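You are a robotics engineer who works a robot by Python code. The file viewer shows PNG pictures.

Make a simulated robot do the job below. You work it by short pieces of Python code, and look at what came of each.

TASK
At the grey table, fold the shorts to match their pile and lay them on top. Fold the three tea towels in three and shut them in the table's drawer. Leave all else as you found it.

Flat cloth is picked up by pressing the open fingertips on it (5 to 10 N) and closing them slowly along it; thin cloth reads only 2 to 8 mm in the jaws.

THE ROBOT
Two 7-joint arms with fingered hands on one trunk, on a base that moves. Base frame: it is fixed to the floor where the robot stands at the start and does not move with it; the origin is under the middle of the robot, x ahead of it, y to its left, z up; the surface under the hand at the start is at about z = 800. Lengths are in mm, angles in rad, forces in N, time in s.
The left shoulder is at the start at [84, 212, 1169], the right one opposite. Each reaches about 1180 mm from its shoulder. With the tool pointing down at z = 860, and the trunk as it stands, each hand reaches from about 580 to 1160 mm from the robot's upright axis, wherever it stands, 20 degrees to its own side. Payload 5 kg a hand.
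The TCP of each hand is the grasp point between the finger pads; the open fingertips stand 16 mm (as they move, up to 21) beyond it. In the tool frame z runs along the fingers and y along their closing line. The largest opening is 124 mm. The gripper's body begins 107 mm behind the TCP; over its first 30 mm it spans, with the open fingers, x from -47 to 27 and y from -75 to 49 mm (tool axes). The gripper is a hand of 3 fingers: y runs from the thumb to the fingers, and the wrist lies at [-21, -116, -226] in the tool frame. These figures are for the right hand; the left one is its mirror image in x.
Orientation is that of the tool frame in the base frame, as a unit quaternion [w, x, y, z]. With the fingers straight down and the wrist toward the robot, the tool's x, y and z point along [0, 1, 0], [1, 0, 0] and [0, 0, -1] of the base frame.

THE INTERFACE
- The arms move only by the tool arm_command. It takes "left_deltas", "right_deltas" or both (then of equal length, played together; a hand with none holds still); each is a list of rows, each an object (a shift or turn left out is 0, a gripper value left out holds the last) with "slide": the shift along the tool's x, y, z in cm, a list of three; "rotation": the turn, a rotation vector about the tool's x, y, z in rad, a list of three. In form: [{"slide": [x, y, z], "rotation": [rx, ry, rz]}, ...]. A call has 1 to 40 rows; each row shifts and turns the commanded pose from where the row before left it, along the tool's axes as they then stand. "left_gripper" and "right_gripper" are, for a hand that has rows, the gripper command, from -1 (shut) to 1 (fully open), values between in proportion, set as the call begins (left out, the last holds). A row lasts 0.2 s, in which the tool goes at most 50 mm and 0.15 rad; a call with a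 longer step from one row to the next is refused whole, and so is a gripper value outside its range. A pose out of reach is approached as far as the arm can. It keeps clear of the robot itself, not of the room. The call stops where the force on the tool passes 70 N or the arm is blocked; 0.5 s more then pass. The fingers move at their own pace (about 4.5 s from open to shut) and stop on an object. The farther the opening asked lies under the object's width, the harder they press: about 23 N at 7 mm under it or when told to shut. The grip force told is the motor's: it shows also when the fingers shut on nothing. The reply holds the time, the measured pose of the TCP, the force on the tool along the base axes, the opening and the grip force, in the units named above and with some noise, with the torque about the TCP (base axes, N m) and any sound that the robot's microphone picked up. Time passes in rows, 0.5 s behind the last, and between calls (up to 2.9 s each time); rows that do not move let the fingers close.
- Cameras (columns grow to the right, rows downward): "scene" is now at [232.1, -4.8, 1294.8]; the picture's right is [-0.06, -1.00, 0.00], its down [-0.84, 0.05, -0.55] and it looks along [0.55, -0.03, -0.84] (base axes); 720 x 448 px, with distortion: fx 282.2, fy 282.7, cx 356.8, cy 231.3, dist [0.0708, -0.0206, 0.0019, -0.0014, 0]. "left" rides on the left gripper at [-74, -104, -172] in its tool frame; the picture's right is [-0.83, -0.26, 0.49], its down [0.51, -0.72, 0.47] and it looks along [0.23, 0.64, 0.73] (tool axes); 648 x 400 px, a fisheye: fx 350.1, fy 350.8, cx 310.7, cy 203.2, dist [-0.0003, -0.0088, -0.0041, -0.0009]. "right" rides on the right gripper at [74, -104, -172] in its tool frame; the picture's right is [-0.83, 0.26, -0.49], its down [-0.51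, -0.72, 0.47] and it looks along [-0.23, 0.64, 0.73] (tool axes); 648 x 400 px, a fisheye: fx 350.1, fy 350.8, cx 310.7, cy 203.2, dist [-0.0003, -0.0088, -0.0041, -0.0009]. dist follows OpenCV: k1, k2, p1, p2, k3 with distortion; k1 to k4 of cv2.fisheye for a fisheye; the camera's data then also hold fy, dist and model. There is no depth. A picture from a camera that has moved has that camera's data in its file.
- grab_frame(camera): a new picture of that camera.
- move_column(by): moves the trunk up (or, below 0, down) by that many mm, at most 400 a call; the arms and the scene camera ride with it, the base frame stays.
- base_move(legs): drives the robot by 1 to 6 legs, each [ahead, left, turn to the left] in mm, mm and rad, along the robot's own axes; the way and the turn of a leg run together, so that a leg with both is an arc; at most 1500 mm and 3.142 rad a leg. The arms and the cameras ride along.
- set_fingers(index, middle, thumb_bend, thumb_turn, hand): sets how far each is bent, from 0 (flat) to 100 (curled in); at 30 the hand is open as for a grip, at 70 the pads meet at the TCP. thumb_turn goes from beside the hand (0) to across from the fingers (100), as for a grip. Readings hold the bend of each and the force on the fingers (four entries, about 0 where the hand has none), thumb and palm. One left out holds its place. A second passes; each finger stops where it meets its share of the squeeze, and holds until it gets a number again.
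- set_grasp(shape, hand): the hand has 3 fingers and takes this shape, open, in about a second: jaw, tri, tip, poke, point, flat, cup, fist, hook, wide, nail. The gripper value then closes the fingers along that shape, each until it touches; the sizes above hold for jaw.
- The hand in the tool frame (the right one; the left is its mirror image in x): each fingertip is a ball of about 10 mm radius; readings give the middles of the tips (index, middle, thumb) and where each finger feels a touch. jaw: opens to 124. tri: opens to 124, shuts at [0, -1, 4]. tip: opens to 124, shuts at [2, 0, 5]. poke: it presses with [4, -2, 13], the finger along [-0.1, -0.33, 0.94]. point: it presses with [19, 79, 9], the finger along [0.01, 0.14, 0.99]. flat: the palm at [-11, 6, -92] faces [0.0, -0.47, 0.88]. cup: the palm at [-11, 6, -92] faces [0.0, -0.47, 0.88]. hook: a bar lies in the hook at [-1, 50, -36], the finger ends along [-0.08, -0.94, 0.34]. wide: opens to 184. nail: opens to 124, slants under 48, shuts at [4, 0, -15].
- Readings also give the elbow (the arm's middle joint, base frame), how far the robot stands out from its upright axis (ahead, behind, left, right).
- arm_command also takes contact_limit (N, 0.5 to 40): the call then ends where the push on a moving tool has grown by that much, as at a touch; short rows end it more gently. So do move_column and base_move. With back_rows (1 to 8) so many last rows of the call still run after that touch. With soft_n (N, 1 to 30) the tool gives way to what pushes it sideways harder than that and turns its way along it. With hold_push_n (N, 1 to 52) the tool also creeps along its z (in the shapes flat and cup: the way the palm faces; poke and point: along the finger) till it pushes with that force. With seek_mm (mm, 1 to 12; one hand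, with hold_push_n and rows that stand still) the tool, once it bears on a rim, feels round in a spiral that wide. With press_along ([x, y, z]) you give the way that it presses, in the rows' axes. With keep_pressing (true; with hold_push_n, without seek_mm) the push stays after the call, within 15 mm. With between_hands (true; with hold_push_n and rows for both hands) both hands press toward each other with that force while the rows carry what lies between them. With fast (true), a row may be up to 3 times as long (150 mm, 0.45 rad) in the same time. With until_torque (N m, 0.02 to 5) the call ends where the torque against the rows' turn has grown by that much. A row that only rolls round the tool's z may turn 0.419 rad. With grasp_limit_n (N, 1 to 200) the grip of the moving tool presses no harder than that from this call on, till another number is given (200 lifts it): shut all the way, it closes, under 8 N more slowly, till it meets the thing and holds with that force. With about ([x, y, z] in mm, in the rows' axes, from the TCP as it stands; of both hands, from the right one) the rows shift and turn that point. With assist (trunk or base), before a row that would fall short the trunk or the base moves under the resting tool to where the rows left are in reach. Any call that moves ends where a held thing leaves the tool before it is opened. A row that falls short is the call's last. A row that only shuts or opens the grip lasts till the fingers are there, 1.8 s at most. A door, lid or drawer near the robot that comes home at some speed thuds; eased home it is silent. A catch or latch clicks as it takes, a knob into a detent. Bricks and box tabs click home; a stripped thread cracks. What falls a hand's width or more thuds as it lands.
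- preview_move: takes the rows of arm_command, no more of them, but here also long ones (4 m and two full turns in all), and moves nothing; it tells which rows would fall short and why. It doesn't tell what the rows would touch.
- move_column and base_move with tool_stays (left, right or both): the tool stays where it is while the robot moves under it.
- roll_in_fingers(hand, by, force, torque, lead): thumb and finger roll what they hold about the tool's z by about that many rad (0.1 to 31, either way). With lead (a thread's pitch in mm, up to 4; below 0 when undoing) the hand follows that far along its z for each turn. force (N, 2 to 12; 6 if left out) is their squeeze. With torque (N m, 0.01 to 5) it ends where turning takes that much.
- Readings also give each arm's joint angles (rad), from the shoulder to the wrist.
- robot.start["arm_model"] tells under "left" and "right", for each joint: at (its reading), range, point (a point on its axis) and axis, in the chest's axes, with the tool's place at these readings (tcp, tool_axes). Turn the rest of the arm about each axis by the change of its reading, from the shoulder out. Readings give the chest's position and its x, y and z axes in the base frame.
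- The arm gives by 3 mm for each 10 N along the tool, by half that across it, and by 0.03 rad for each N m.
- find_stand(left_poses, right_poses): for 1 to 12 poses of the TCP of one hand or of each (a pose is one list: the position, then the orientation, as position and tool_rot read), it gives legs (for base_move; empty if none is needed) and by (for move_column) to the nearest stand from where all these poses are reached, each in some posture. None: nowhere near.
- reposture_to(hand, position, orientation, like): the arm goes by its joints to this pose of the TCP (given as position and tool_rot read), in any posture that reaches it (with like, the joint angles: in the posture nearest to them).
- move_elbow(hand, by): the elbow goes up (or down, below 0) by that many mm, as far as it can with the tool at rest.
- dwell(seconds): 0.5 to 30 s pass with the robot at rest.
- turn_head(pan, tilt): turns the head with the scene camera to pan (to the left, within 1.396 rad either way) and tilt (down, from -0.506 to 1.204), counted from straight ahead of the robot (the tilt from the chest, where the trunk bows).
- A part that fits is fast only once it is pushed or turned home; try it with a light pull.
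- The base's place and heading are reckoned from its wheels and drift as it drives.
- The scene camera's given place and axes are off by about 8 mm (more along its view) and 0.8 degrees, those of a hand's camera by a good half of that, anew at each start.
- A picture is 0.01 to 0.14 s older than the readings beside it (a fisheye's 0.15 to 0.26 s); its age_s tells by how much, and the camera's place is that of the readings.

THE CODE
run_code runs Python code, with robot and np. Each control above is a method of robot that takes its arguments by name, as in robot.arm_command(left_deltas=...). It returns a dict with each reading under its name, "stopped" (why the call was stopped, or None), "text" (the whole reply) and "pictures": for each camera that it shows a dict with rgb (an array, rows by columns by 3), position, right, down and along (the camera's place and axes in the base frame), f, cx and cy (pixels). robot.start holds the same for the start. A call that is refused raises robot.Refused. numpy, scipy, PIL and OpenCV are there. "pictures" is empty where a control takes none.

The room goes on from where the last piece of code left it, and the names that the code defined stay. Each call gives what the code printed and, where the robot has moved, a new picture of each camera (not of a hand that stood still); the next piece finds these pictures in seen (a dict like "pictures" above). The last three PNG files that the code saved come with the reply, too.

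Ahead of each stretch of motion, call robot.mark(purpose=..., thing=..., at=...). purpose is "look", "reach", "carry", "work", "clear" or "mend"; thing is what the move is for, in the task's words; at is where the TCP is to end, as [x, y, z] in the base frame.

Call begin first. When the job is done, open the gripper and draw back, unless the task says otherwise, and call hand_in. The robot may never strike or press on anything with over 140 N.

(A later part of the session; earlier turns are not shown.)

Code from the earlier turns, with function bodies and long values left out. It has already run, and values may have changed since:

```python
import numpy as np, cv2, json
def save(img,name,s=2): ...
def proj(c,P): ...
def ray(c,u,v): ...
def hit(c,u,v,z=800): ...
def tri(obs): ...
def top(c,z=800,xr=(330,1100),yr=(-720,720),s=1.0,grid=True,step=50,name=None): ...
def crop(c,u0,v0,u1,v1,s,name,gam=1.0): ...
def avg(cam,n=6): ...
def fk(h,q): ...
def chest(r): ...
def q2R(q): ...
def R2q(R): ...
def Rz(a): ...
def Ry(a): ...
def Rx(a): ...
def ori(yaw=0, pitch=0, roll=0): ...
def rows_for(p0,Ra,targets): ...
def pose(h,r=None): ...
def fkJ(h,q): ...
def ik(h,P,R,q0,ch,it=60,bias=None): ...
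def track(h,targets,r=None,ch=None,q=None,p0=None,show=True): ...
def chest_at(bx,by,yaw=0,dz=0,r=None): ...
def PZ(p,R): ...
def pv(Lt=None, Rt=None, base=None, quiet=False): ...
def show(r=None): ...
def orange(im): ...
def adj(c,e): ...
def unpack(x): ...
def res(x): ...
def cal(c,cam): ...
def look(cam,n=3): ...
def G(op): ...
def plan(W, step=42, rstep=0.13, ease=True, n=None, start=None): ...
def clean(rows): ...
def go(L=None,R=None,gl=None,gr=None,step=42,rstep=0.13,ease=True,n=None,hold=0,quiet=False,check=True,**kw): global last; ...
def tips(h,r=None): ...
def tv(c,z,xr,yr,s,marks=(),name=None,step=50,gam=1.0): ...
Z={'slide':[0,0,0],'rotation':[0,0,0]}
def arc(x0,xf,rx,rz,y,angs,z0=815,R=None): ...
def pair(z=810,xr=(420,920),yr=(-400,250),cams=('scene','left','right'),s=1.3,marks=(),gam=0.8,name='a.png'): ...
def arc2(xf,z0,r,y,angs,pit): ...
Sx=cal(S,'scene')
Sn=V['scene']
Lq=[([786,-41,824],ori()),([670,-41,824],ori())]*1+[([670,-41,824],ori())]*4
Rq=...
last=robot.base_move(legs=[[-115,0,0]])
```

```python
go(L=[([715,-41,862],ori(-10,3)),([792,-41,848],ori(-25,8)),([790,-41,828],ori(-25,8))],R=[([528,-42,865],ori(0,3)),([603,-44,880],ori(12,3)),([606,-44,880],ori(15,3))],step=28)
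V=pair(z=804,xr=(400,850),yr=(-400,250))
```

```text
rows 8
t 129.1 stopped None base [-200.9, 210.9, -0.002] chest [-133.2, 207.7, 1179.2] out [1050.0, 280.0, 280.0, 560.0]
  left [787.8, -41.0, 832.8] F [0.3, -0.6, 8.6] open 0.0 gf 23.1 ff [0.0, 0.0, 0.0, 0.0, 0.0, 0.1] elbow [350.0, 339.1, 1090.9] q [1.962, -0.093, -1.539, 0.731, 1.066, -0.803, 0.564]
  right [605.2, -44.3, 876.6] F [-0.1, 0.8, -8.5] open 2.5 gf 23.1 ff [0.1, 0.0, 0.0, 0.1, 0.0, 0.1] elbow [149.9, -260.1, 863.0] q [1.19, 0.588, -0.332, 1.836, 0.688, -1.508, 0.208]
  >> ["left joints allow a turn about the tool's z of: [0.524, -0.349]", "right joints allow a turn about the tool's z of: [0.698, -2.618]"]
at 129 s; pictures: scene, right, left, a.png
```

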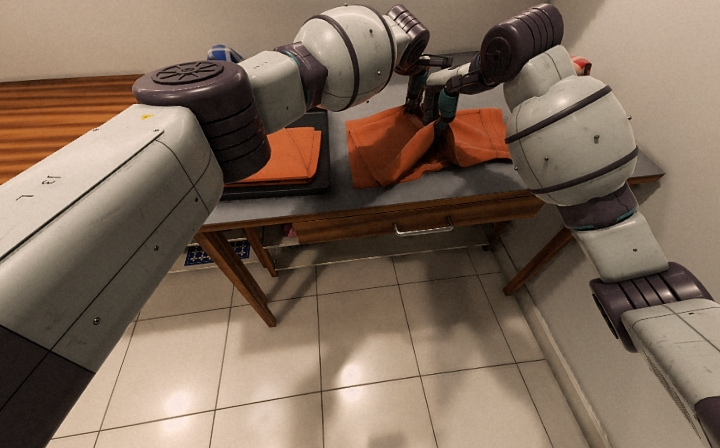

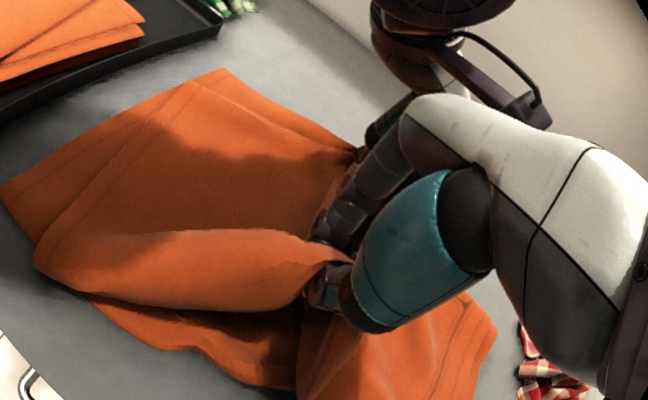

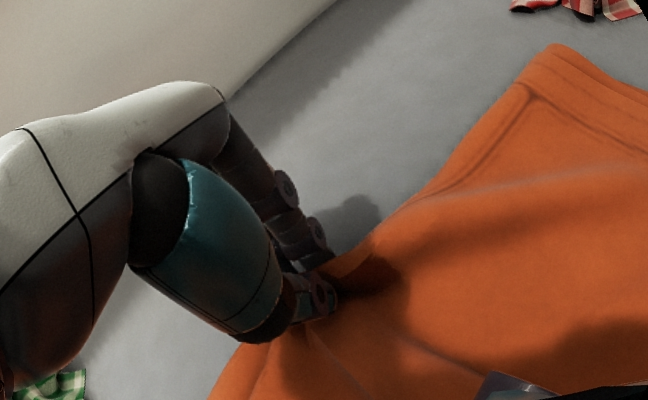

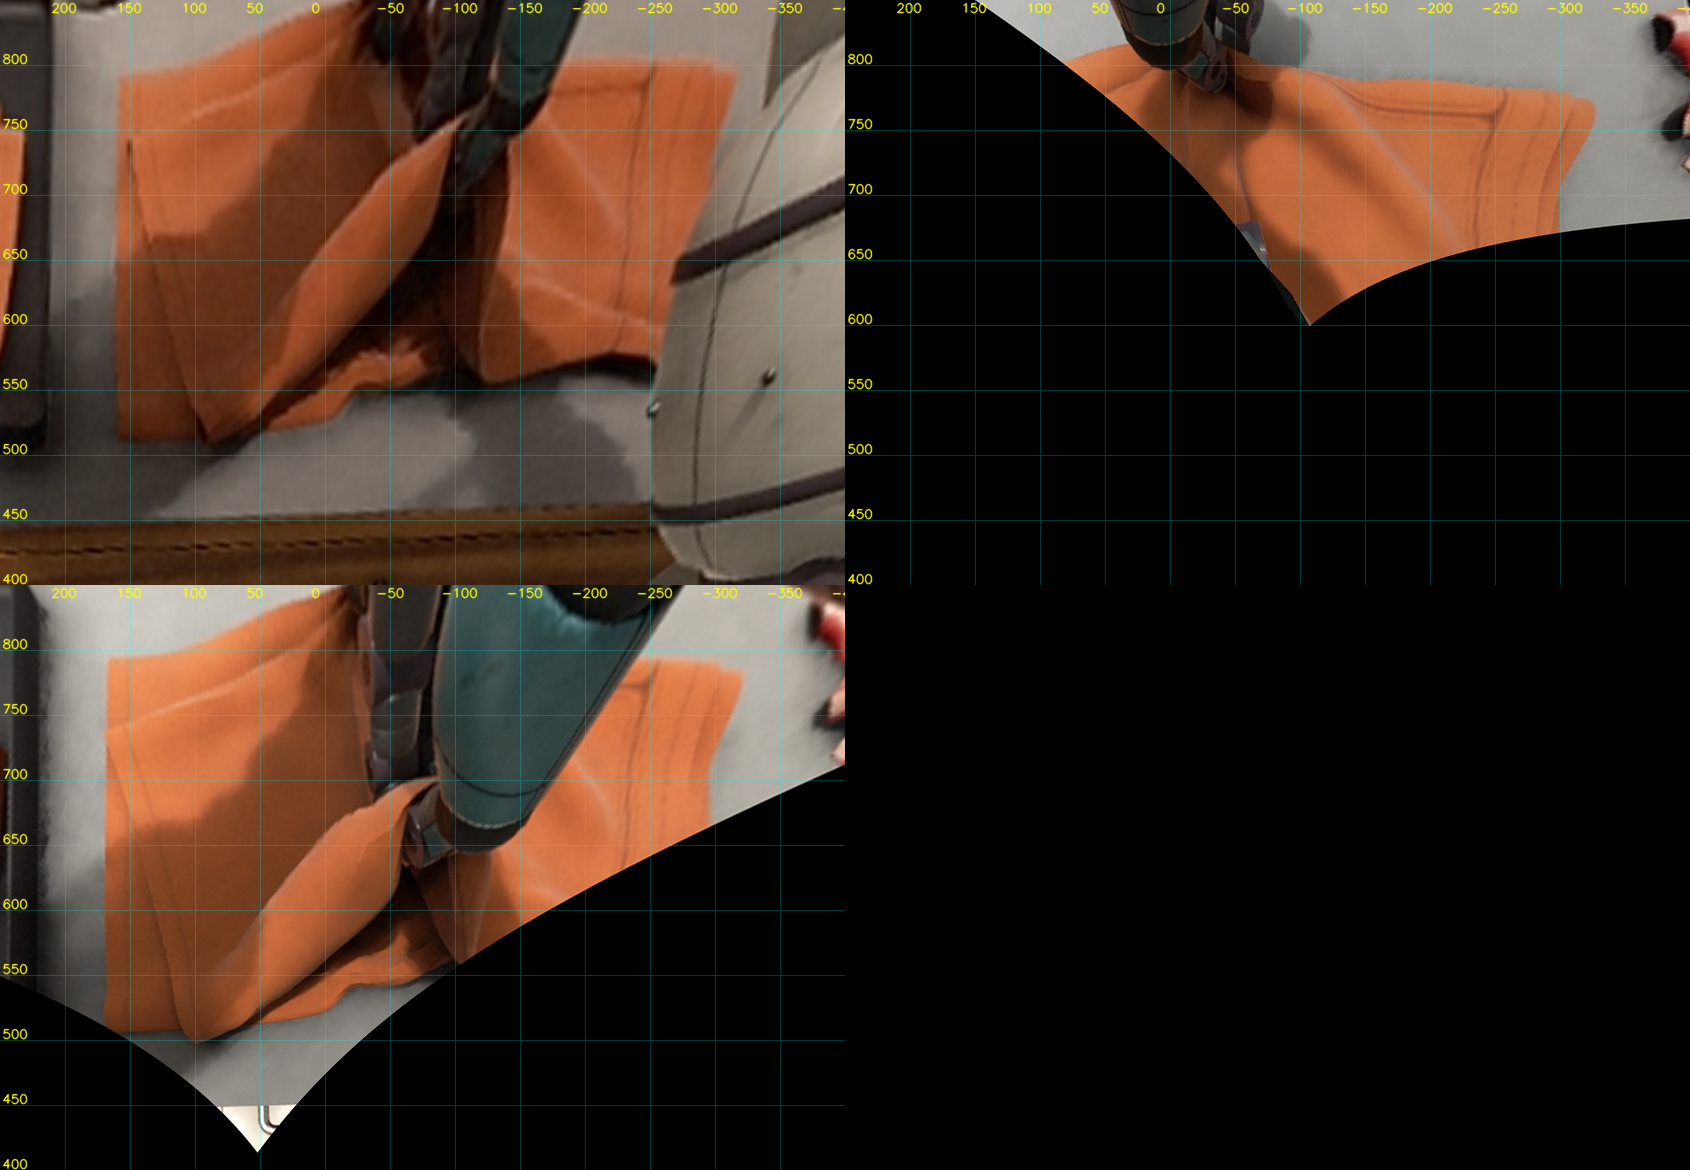

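```python
def caps(h,p,R,elbow=None,op=20):
    sx=1 if h=='right' else -1
    T=lambda v:p+R@np.array([v[0]*sx,v[1],v[2]],float)
    C=[(T([-4,op/2+12,0]),T([-5,op/4+25,-45]),26,'fingers'),(T([-5,op/4+25,-45]),T([-8,22,-110]),32,'prox'),(T([-10,15,-115]),T([-21,-85,-185]),42,'palm'),
       (T([0,-op/2-12,0]),T([0,-op/4-45,-50]),16,'thumbtip'),(T([0,-op/4-45,-50]),T([-3,-55,-115]),26,'thumb'),
       (T([-21,-116,-226]),T([-21,-116,-226]),72,'wrist'),(T([0,-104,-172]),T([80,-108,-178]),27,'cam')]
    if elbow is not None:
        w=T([-21,-116,-226]); C.append((w+(elbow-w)*0.3,w+(elbow-w)*0.55,78,'forearm')); C.append((w+(elbow-w)*0.55,elbow,60,'elbow'))
    return C
def segd(a,b,c,d):
    t=np.linspace(0,1,9)[:,None]; A=a+(b-a)*t; B=c+(d-c)*t
    return np.linalg.norm(A[:,None]-B[None],axis=2).min()
def hh(Lp,Rp,el=None,er=None):
    best=(1e9,'')
    for a in caps('left',*Lp,el):
        for b in caps('right',*Rp,er):
            d=segd(a[0],a[1],b[0],b[1])-a[2]-b[2]
            if d<best[0]: best=(round(d),a[3]+'/'+b[3])
    return best
def clear(L=None,R=None,step=42,verbose=True,start=None):
    W={}
    if L: W['left']=L
    if R: W['right']=R
    rows,T=plan(W,step,start=start); N=len(next(iter(T.values()))); ch=chest(last)
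    q={h:np.array(last[h+'_joint angles']) for h in ('left','right')}; out=[]
    for i in range(N):
        P={};E={}
        for h in q:
            P[h]=T[h][i] if h in T else ((start or {}).get(h) or pose(h))
            q[h],e,pts=ik(h,*P[h],q[h],ch,it=25); E[h]=pts[3]
        out.append(hh(P['left'],P['right'],E['left'],E['right']))
    if verbose: print('hand-hand min',min(out),'at row',out.index(min(out))+1,'of',N,'end',out[-1])
    return min(out)[0]
print('now',hh(pose('left'),pose('right'),np.array(last['left_elbow']),np.array(last['right_elbow'])))
robot.mark(purpose='clear',thing='the shorts',at=[740,150,920])
go(L=[([790,-41,832],ori(-25,8))],R=[([590,-47,862],ori(15,3))],gl=G(30),n=2,ease=False,hold=3)
Lw=[([788,-30,880],ori(-25,8)),([720,190,925],ori(-25,0))]
clear(L=Lw)
for yl,yr,pr in [(-20,60,[690,-70,925]),(-30,70,[680,-70,920]),(-35,80,[660,-70,915]),(-40,80,[680,-70,915])]:
    print(yl,yr,pr,hh((np.array([560,-10,815.]),ori(yl)),(np.array(pr,float),ori(yr))))
```

```text
now (-42, 'cam/palm')
rows 5
t 130.3 stopped None base [-200.9, 211.0, -0.002] chest [-133.2, 207.9, 1179.2] out [1070.0, 280.0, 280.0, 570.0]
  left [791.4, -40.1, 828.1] F [2.0, -0.4, 1.7] open 30.0 gf 0.1 ff [0.2, 0.0, 0.0, 0.0, 0.0, 0.0] elbow [352.0, 353.0, 1085.9] q [1.953, -0.065, -1.567, 0.794, 0.969, -0.752, 0.651]
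  right [590.0, -46.2, 865.0] F [-1.1, 0.5, -2.3] open 2.5 gf 22.9 ff [0.0, 0.1, 0.0, 0.0, 0.1, 0.1] elbow [130.0, -267.0, 852.0] q [1.134, 0.606, -0.312, 1.881, 0.684, -1.478, 0.218]
  >> ["left joints allow a turn about the tool's z of: [0.698, -0.873]", "right joints allow a turn about the tool's z of: [0.698, -2.618]"]
hand-hand min (-28, 'cam/palm') at row 1 of 9 end (168, 'cam/cam')
-20 60 [690, -70, 925] (68, 'palm/fingers')
-30 70 [680, -70, 920] (53, 'palm/prox')
-35 80 [660, -70, 915] (28, 'palm/prox')
-40 80 [680, -70, 915] (46, 'palm/prox')
at 130 s; pictures: scene, right, left
```

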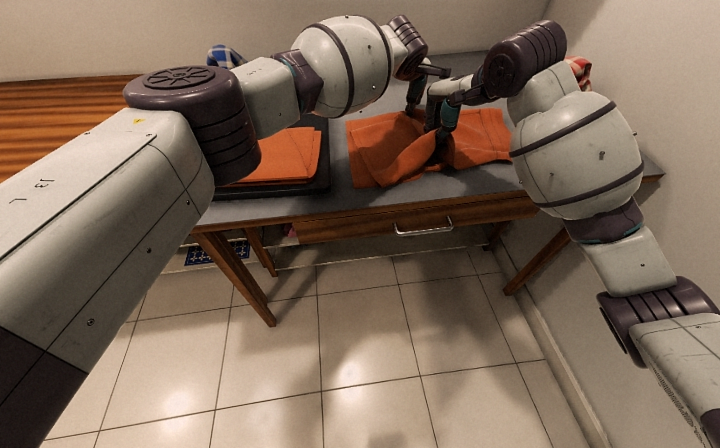

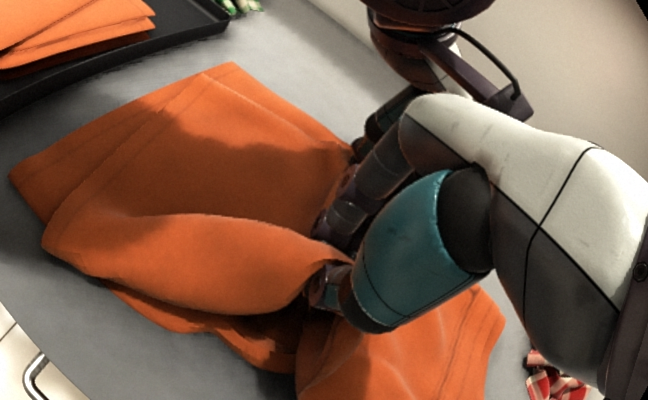

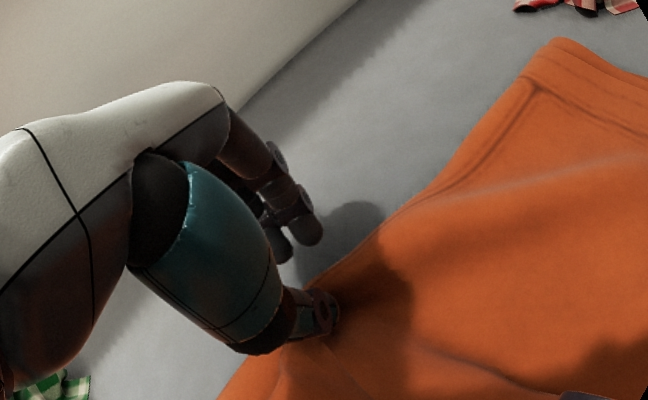

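```python
robot.mark(purpose='mend',thing='the shorts',at=[530,40,890])
Lw=[([792,-32,875],ori(-28,6)),([740,150,925],ori(-28,0)),([600,170,915],ori(-25,0)),([525,50,890],ori(-20,0))]
Rw=[([588,-47,865],ori(15,3)),([605,-52,878],ori(25,2)),([670,-62,915],ori(52,0)),([690,-62,930],ori(60,0))]
clear(Lw,Rw); 
go(L=Lw,R=Rw,gl=G(26),step=36)
V=pair(z=804,xr=(400,850),yr=(-400,250))
```

```text
hand-hand min (-23, 'cam/palm') at row 1 of 15 end (115, 'prox/prox')
rows 17
t 134.2 stopped None base [-201.0, 211.0, -0.002] chest [-133.4, 208.2, 1179.4] out [950.0, 280.0, 400.0, 530.0]
  left [524.1, 49.3, 885.3] F [-0.1, -0.1, -0.1] open 23.8 gf 0.1 ff [0.0, 0.0, 0.0, 0.0, 0.0, 0.0] elbow [344.0, 545.2, 1122.0] q [2.028, 0.34, -1.583, 1.819, 0.852, -1.295, 1.22]
  right [690.3, -62.4, 930.2] F [0.0, 0.4, -0.7] open 2.5 gf 23.4 ff [0.0, 0.0, 0.0, 0.1, 0.0, 0.0] elbow [254.1, -231.1, 965.8] q [1.548, 0.525, -0.412, 1.264, 1.199, -1.6, -0.71]
  >> ["left joints allow a turn about the tool's z of: [3.665, -2.094]", "right joints allow a turn about the tool's z of: [3.84, -1.222]"]
at 135 s; pictures: scene, right, left, a.png
```

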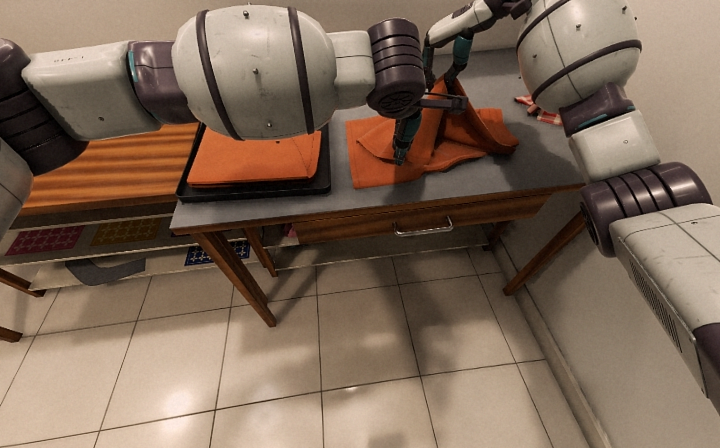

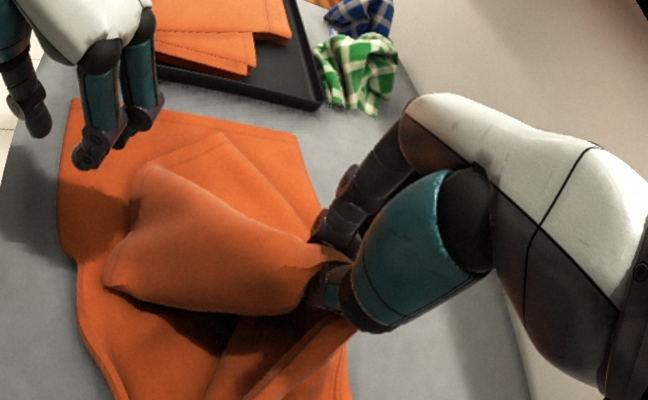

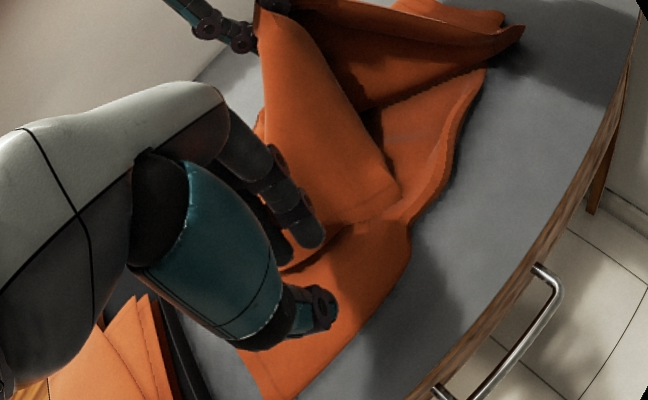

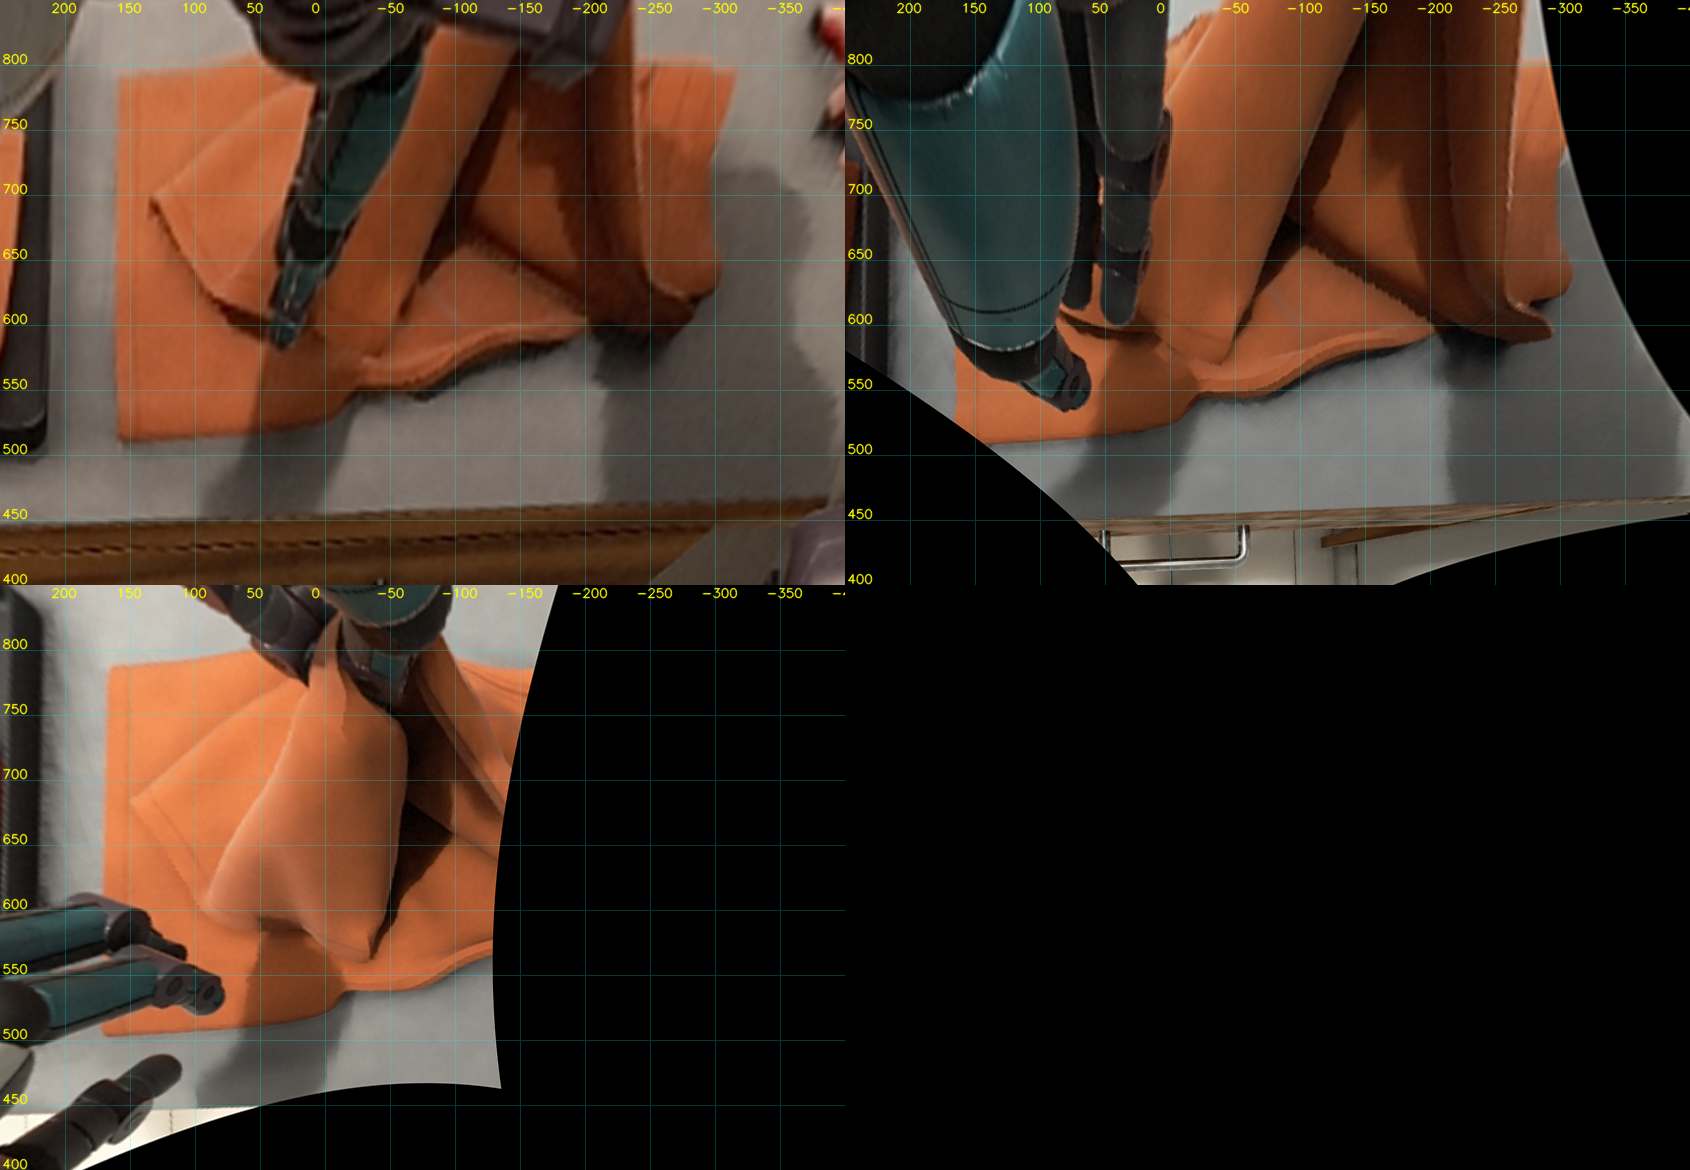

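```python
def press(h,N,rows=4,tries=3,**kw):
    global last
    for i in range(tries):
        last=robot.arm_command(**{h+'_deltas':[Z]*rows},hold_push_n=N,**kw)
        f=-np.dot(last[h+'_contact_force'],pose(h)[1][:,2])
        if f>0.7*N: break
    print('press',h,'F',last[h+'_contact_force'],'T',last[h+'_torque'],'ff',last[h+'_finger forces'],'z',last[h+'_position'][2]); return f
def shut(h,shift,N,op):
    global last
    n=max(2,int(round(op/5.6))); st={'slide':[0,shift/10/n,0],'rotation':[0,0,0]}
    last=robot.arm_command(**{h+'_deltas':[st]*n+[Z]*3,h+'_gripper':-1},hold_push_n=N)
    print('shut',h,last[h+'_position'],'open',last[h+'_opening'],'gf',last[h+'_gripper_force'],'F',last[h+'_contact_force'])
robot.mark(purpose='mend',thing='the shorts',at=[540,22,815])
Lw=[([536,26,850],ori(-14,1)),([540,22,818],ori(-12,2))]
clear(Lw); go(L=Lw,step=20,quiet=True)
press('left',6); print(tips('left'))
V={c:look(c) for c in ('left','right')}
```

```text
hand-hand min (79, 'cam/forearm') at row 2 of 2 end (79, 'cam/forearm')
press left F [-0.3, 0.4, 7.6] T [0.04, 0.2, -0.01] ff [0.0, 0.1, 0.1, 0.0, 0.1, 0.1] z 814.7
[[561.6  10.1 810.6]
 [565.9  32.  810.4]
 [516.5  26.9 809.6]]
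at 137 s; pictures: scene, left
```

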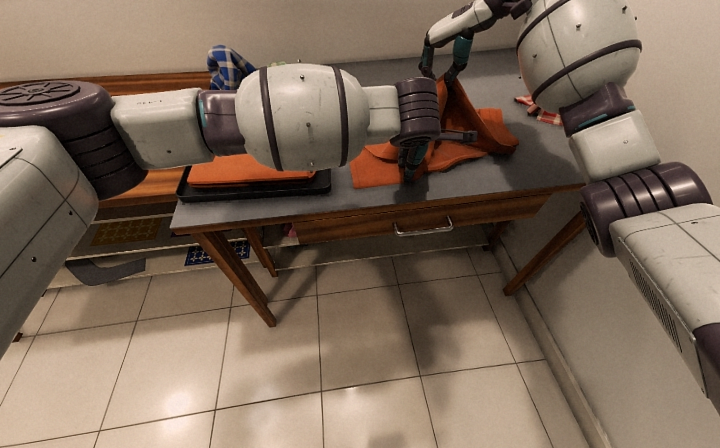

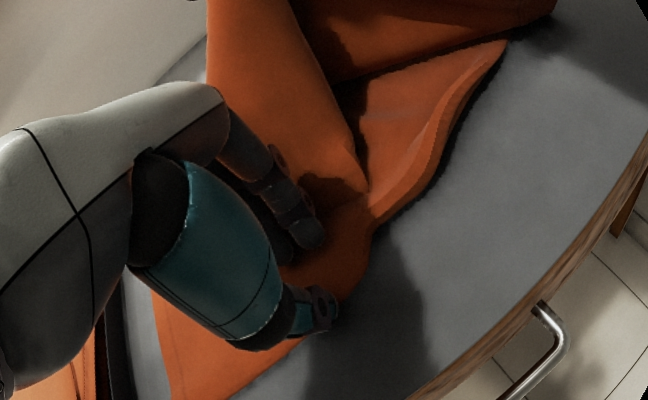

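```python
def rot_rows(h,deg,n=1): # pitch change about tool x, keep place
    return [{'slide':[0,0,0],'rotation':[float(-np.radians(deg)/n),0,0]}]*n
last=robot.arm_command(left_deltas=rot_rows('left',-2)+[Z]*2,hold_push_n=7); print(last['left_contact_force'],last['left_torque'],tips('left'))
shut('left',12,7,26)
Lw=[([548,20,835],ori(-12,2)),([520,20,838],ori(-12,4))]
go(L=Lw,R=[([685,-62,930],ori(60,0)),([662,-62,930],ori(60,0))],step=16)
```

```text
[0.6, 0.6, 6.1] [0.06, -0.02, 0.01] [[560.6   9.3 808.8]
 [565.5  31.9 809.5]
 [516.9  26.7 809.8]]
shut left [550.9, 18.2, 813.5] open 0.0 gf 23.6 F [-2.1, -0.9, 5.3]
rows 5
t 142.2 stopped None base [-200.9, 210.9, -0.002] chest [-133.4, 207.8, 1178.8] out [920.0, 280.0, 360.0, 540.0]
  left [521.3, 21.2, 835.3] F [1.1, -0.5, -0.3] open 0.0 gf 23.5 ff [0.0, 0.0, 0.0, 0.0, 0.0, 0.1] elbow [348.0, 506.9, 1085.2] q [1.955, 0.26, -1.621, 1.785, 0.684, -1.374, 1.419]
  right [662.7, -62.6, 929.7] F [0.3, -0.1, -0.7] open 2.5 gf 22.6 ff [0.0, 0.0, 0.1, 0.0, 0.0, 0.0] elbow [237.0, -244.8, 952.0] q [1.501, 0.557, -0.394, 1.363, 1.216, -1.623, -0.667]
  >> ["left joints allow a turn about the tool's z of: [3.142, -1.745]", "right joints allow a turn about the tool's z of: [1.745, -2.269]"]
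at 142 s; pictures: scene, right, left
```

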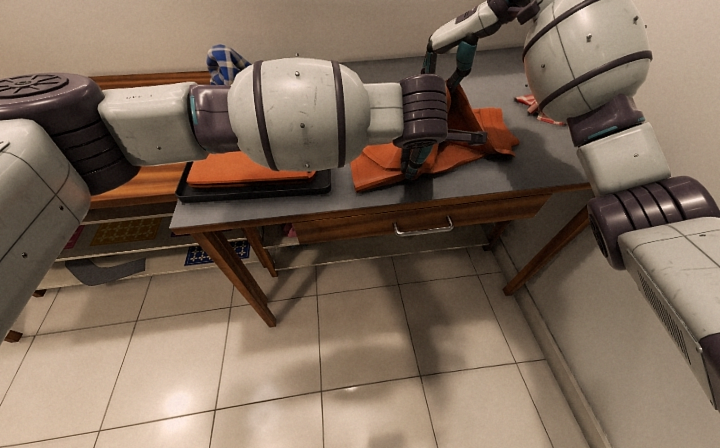

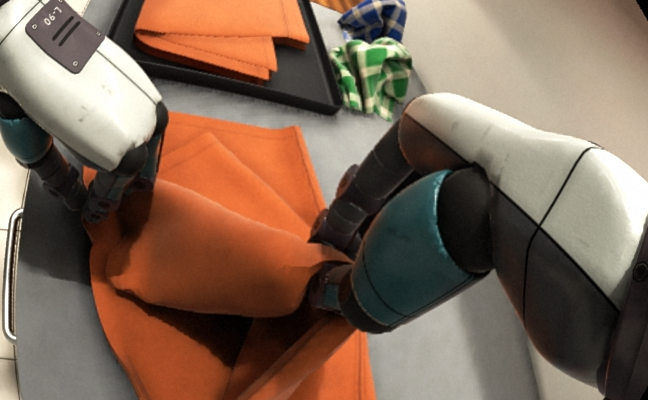

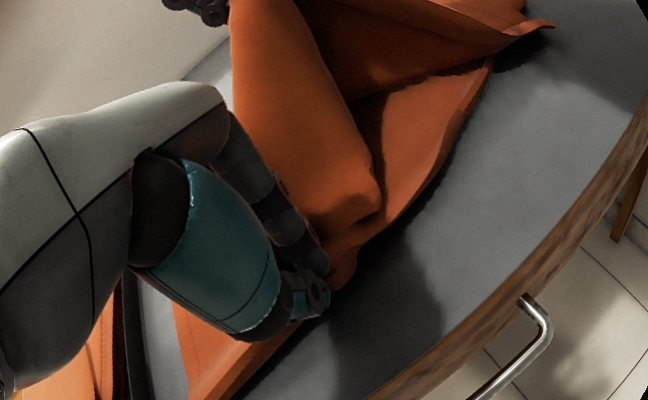

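```python
robot.mark(purpose='mend',thing='the shorts',at=[420,20,830])
Lw=[([420,20,830],ori(-12,6))];Rw=[([548,-64,928],ori(60,0))]
clear(Lw,Rw); go(L=Lw,R=Rw,step=18)
V=pair(z=804,xr=(330,780),yr=(-400,250))
```

```text
hand-hand min (84, 'cam/forearm') at row 1 of 5 end (84, 'prox/fingers')
rows 8
t 144.7 stopped None base [-200.9, 210.9, -0.002] chest [-133.3, 207.8, 1179.1] out [800.0, 280.0, 370.0, 600.0]
  left [420.1, 20.1, 829.7] F [1.6, -1.0, -0.1] open 0.0 gf 23.6 ff [0.1, 0.0, 0.0, 0.0, 0.1, 0.1] elbow [343.9, 509.0, 1067.2] q [1.916, 0.262, -1.658, 2.023, 0.574, -1.541, 1.592]
  right [548.2, -64.0, 927.7] F [0.2, 0.3, -0.6] open 2.5 gf 23.0 ff [0.1, 0.1, 0.0, 0.0, 0.0, 0.0] elbow [160.9, -297.9, 911.0] q [1.288, 0.684, -0.297, 1.738, 1.288, -1.655, -0.496]
  >> ["left joints allow a turn about the tool's z of: [2.967, -1.396]", "right joints allow a turn about the tool's z of: [3.142, -2.618]"]
at 145 s; pictures: scene, right, left, a.png
```

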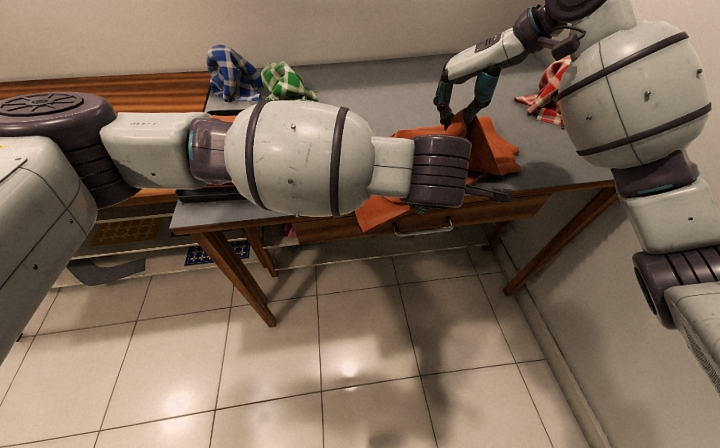

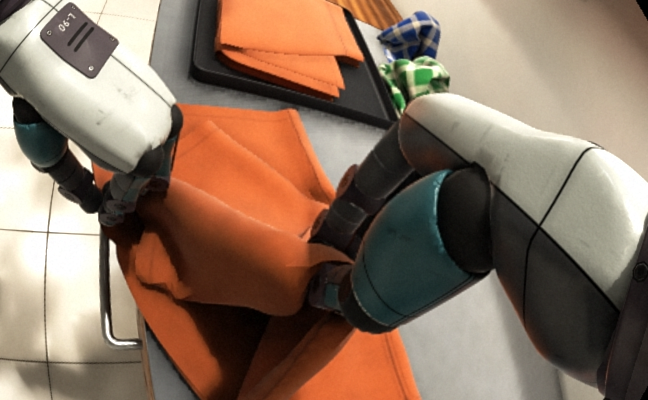

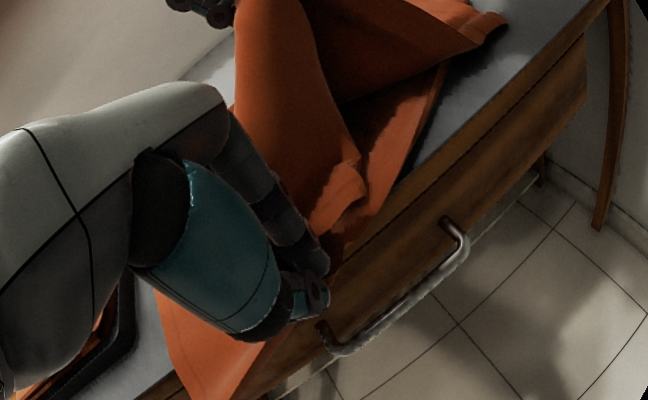

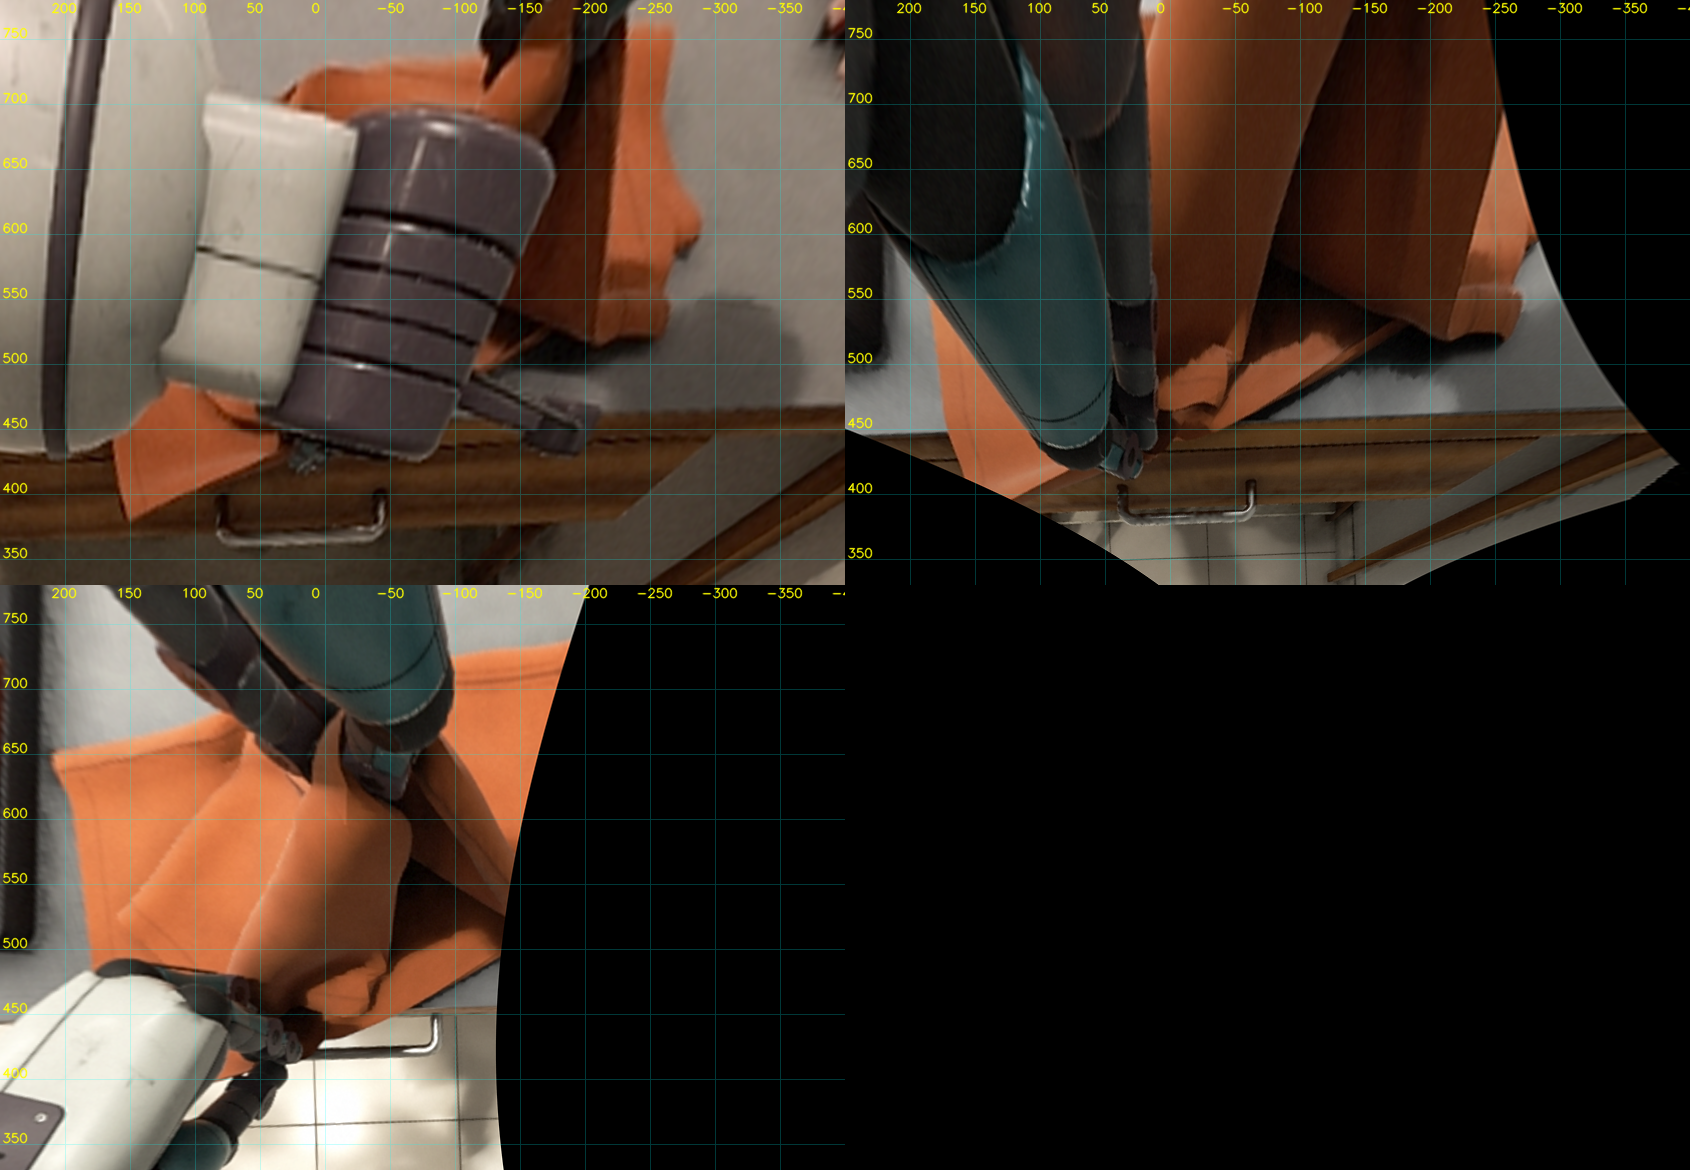

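```python
Lw=[([374,18,822],ori(-12,8))];Rw=[([505,-60,940],ori(60,0))]
clear(Lw,Rw); go(L=Lw,R=Rw,step=16,quiet=True)
last=robot.arm_command(left_deltas=[Z]*4,left_gripper=G(34))
Lw=[([368,25,860],ori(-14,8)),([385,110,900],ori(-35,8))]
clear(Lw); go(L=Lw,gl=G(44),step=28)
V=pair(z=804,xr=(300,750),yr=(-400,250))
```

```text
hand-hand min (88, 'prox/fingers') at row 1 of 2 end (91, 'prox/fingers')
hand-hand min (89, 'prox/fingers') at row 2 of 6 end (120, 'prox/prox')
rows 7
t 150.7 stopped None base [-201.0, 210.9, -0.002] chest [-133.3, 207.7, 1179.2] out [760.0, 280.0, 520.0, 620.0]
  left [384.8, 109.6, 900.6] F [0.2, 0.0, -0.1] open 41.2 gf 0.2 ff [0.0, 0.0, 0.0, 0.0, 0.0, 0.0] elbow [300.0, 654.0, 1124.9] q [2.03, 0.586, -1.63, 2.288, 0.688, -1.216, 1.251]
  right [505.0, -59.7, 940.0] F [0.1, 0.4, -1.0] open 2.5 gf 23.2 ff [0.1, 0.0, 0.0, 0.0, 0.1, 0.1] elbow [137.1, -315.2, 906.0] q [1.229, 0.726, -0.253, 1.868, 1.323, -1.669, -0.422]
  >> ["left joints allow a turn about the tool's z of: [4.014, -1.745]"]
at 151 s; pictures: scene, right, left, a.png
```

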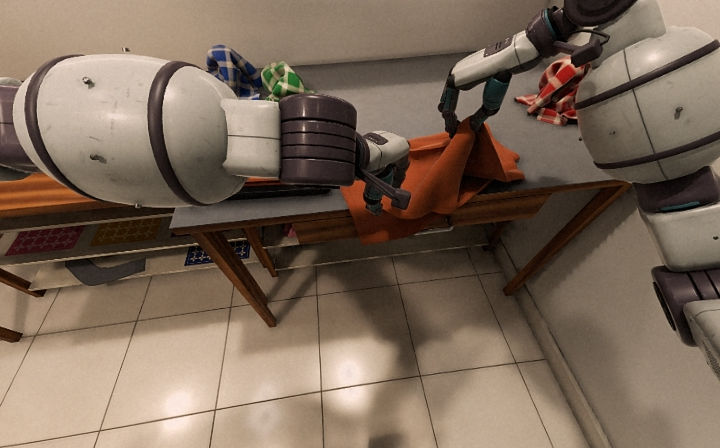

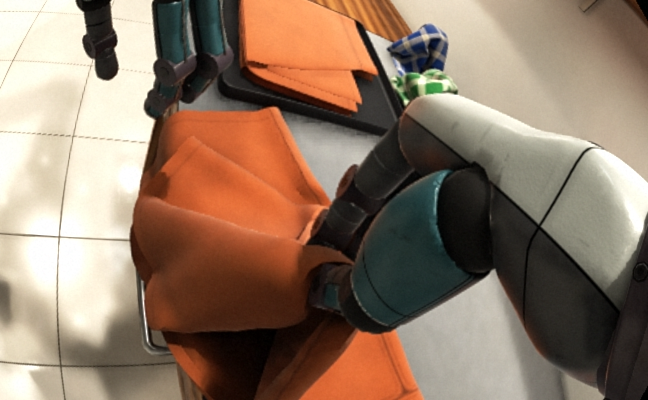

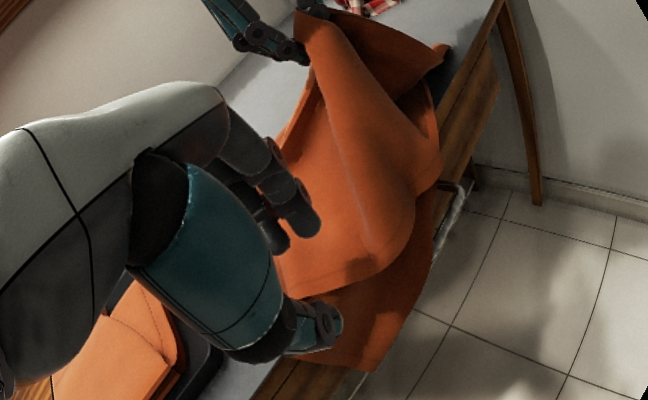

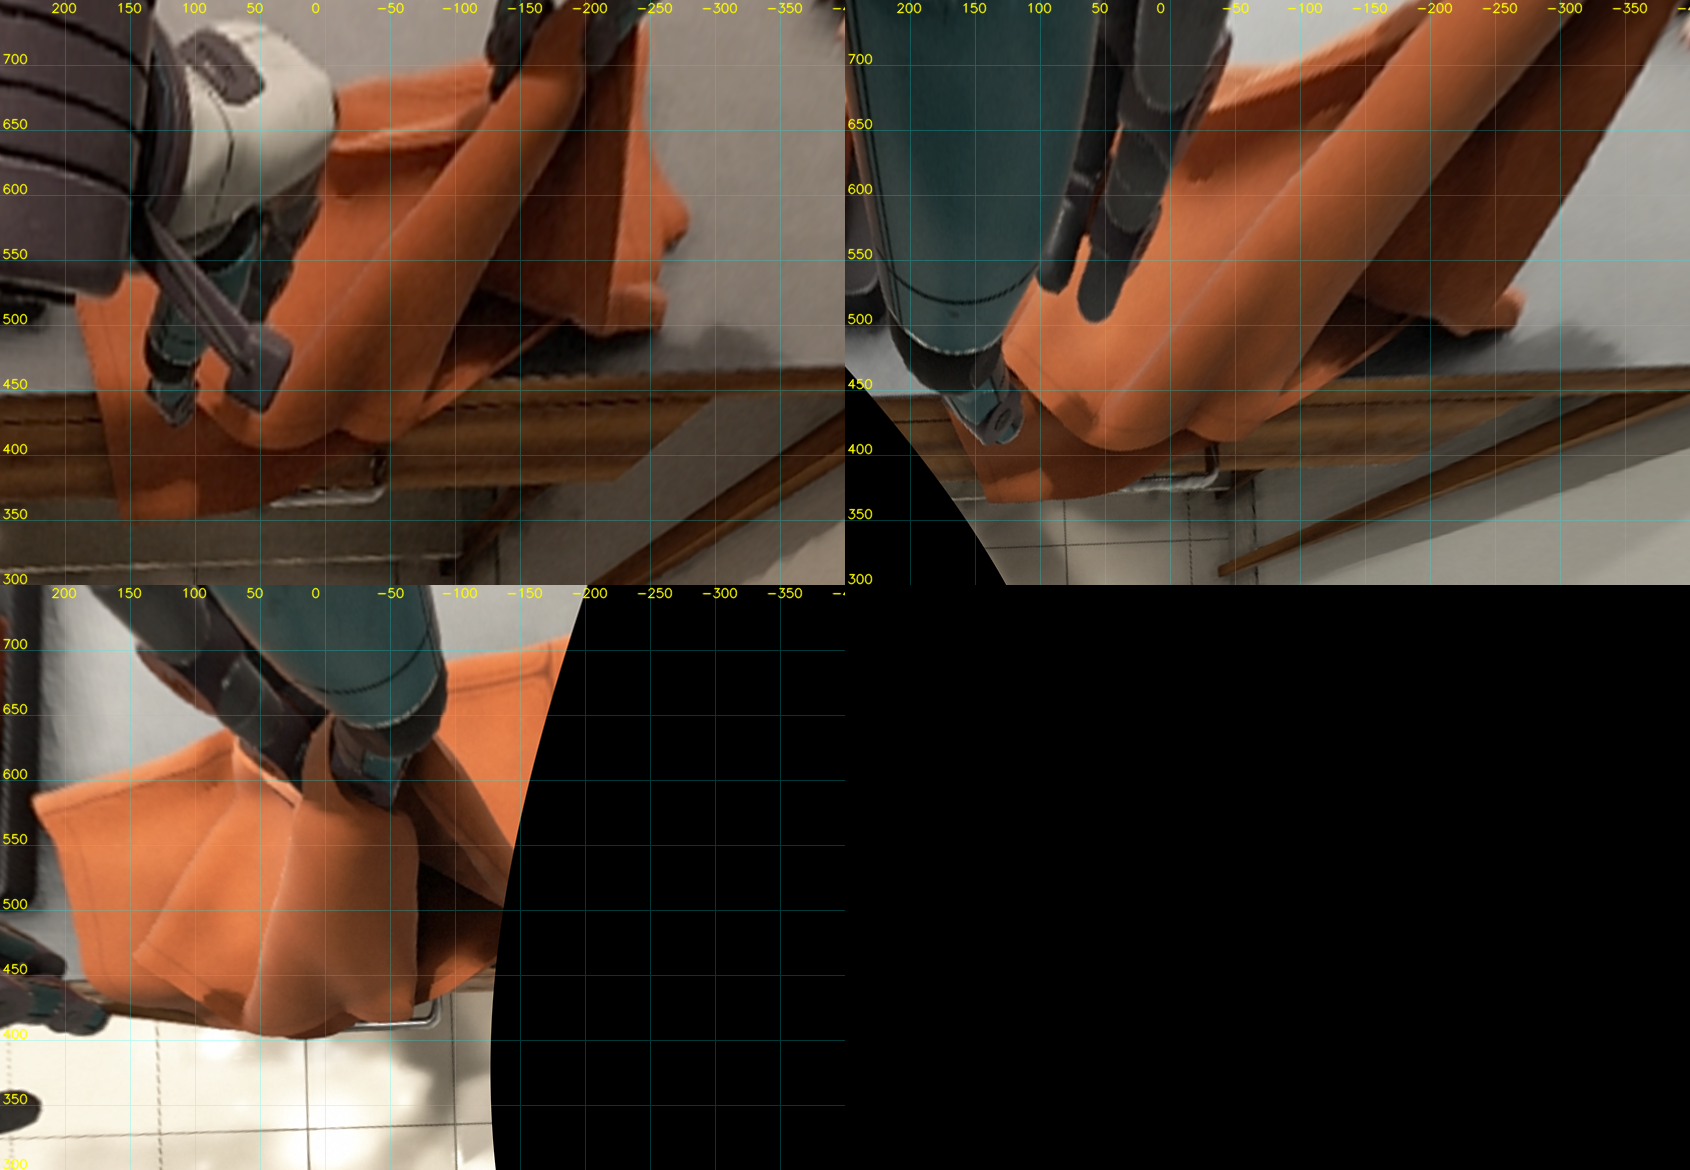

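```python
crop(V['left'],260,0,520,400,2.8,'a.png',0.65)
crop(V['right'],100,80,440,400,3.3,'b.png',0.75)
crop(V['scene'],330,100,550,260,6,'c.png',0.65)
```

```text
at 151 s; pictures: a.png, b.png, c.png
```

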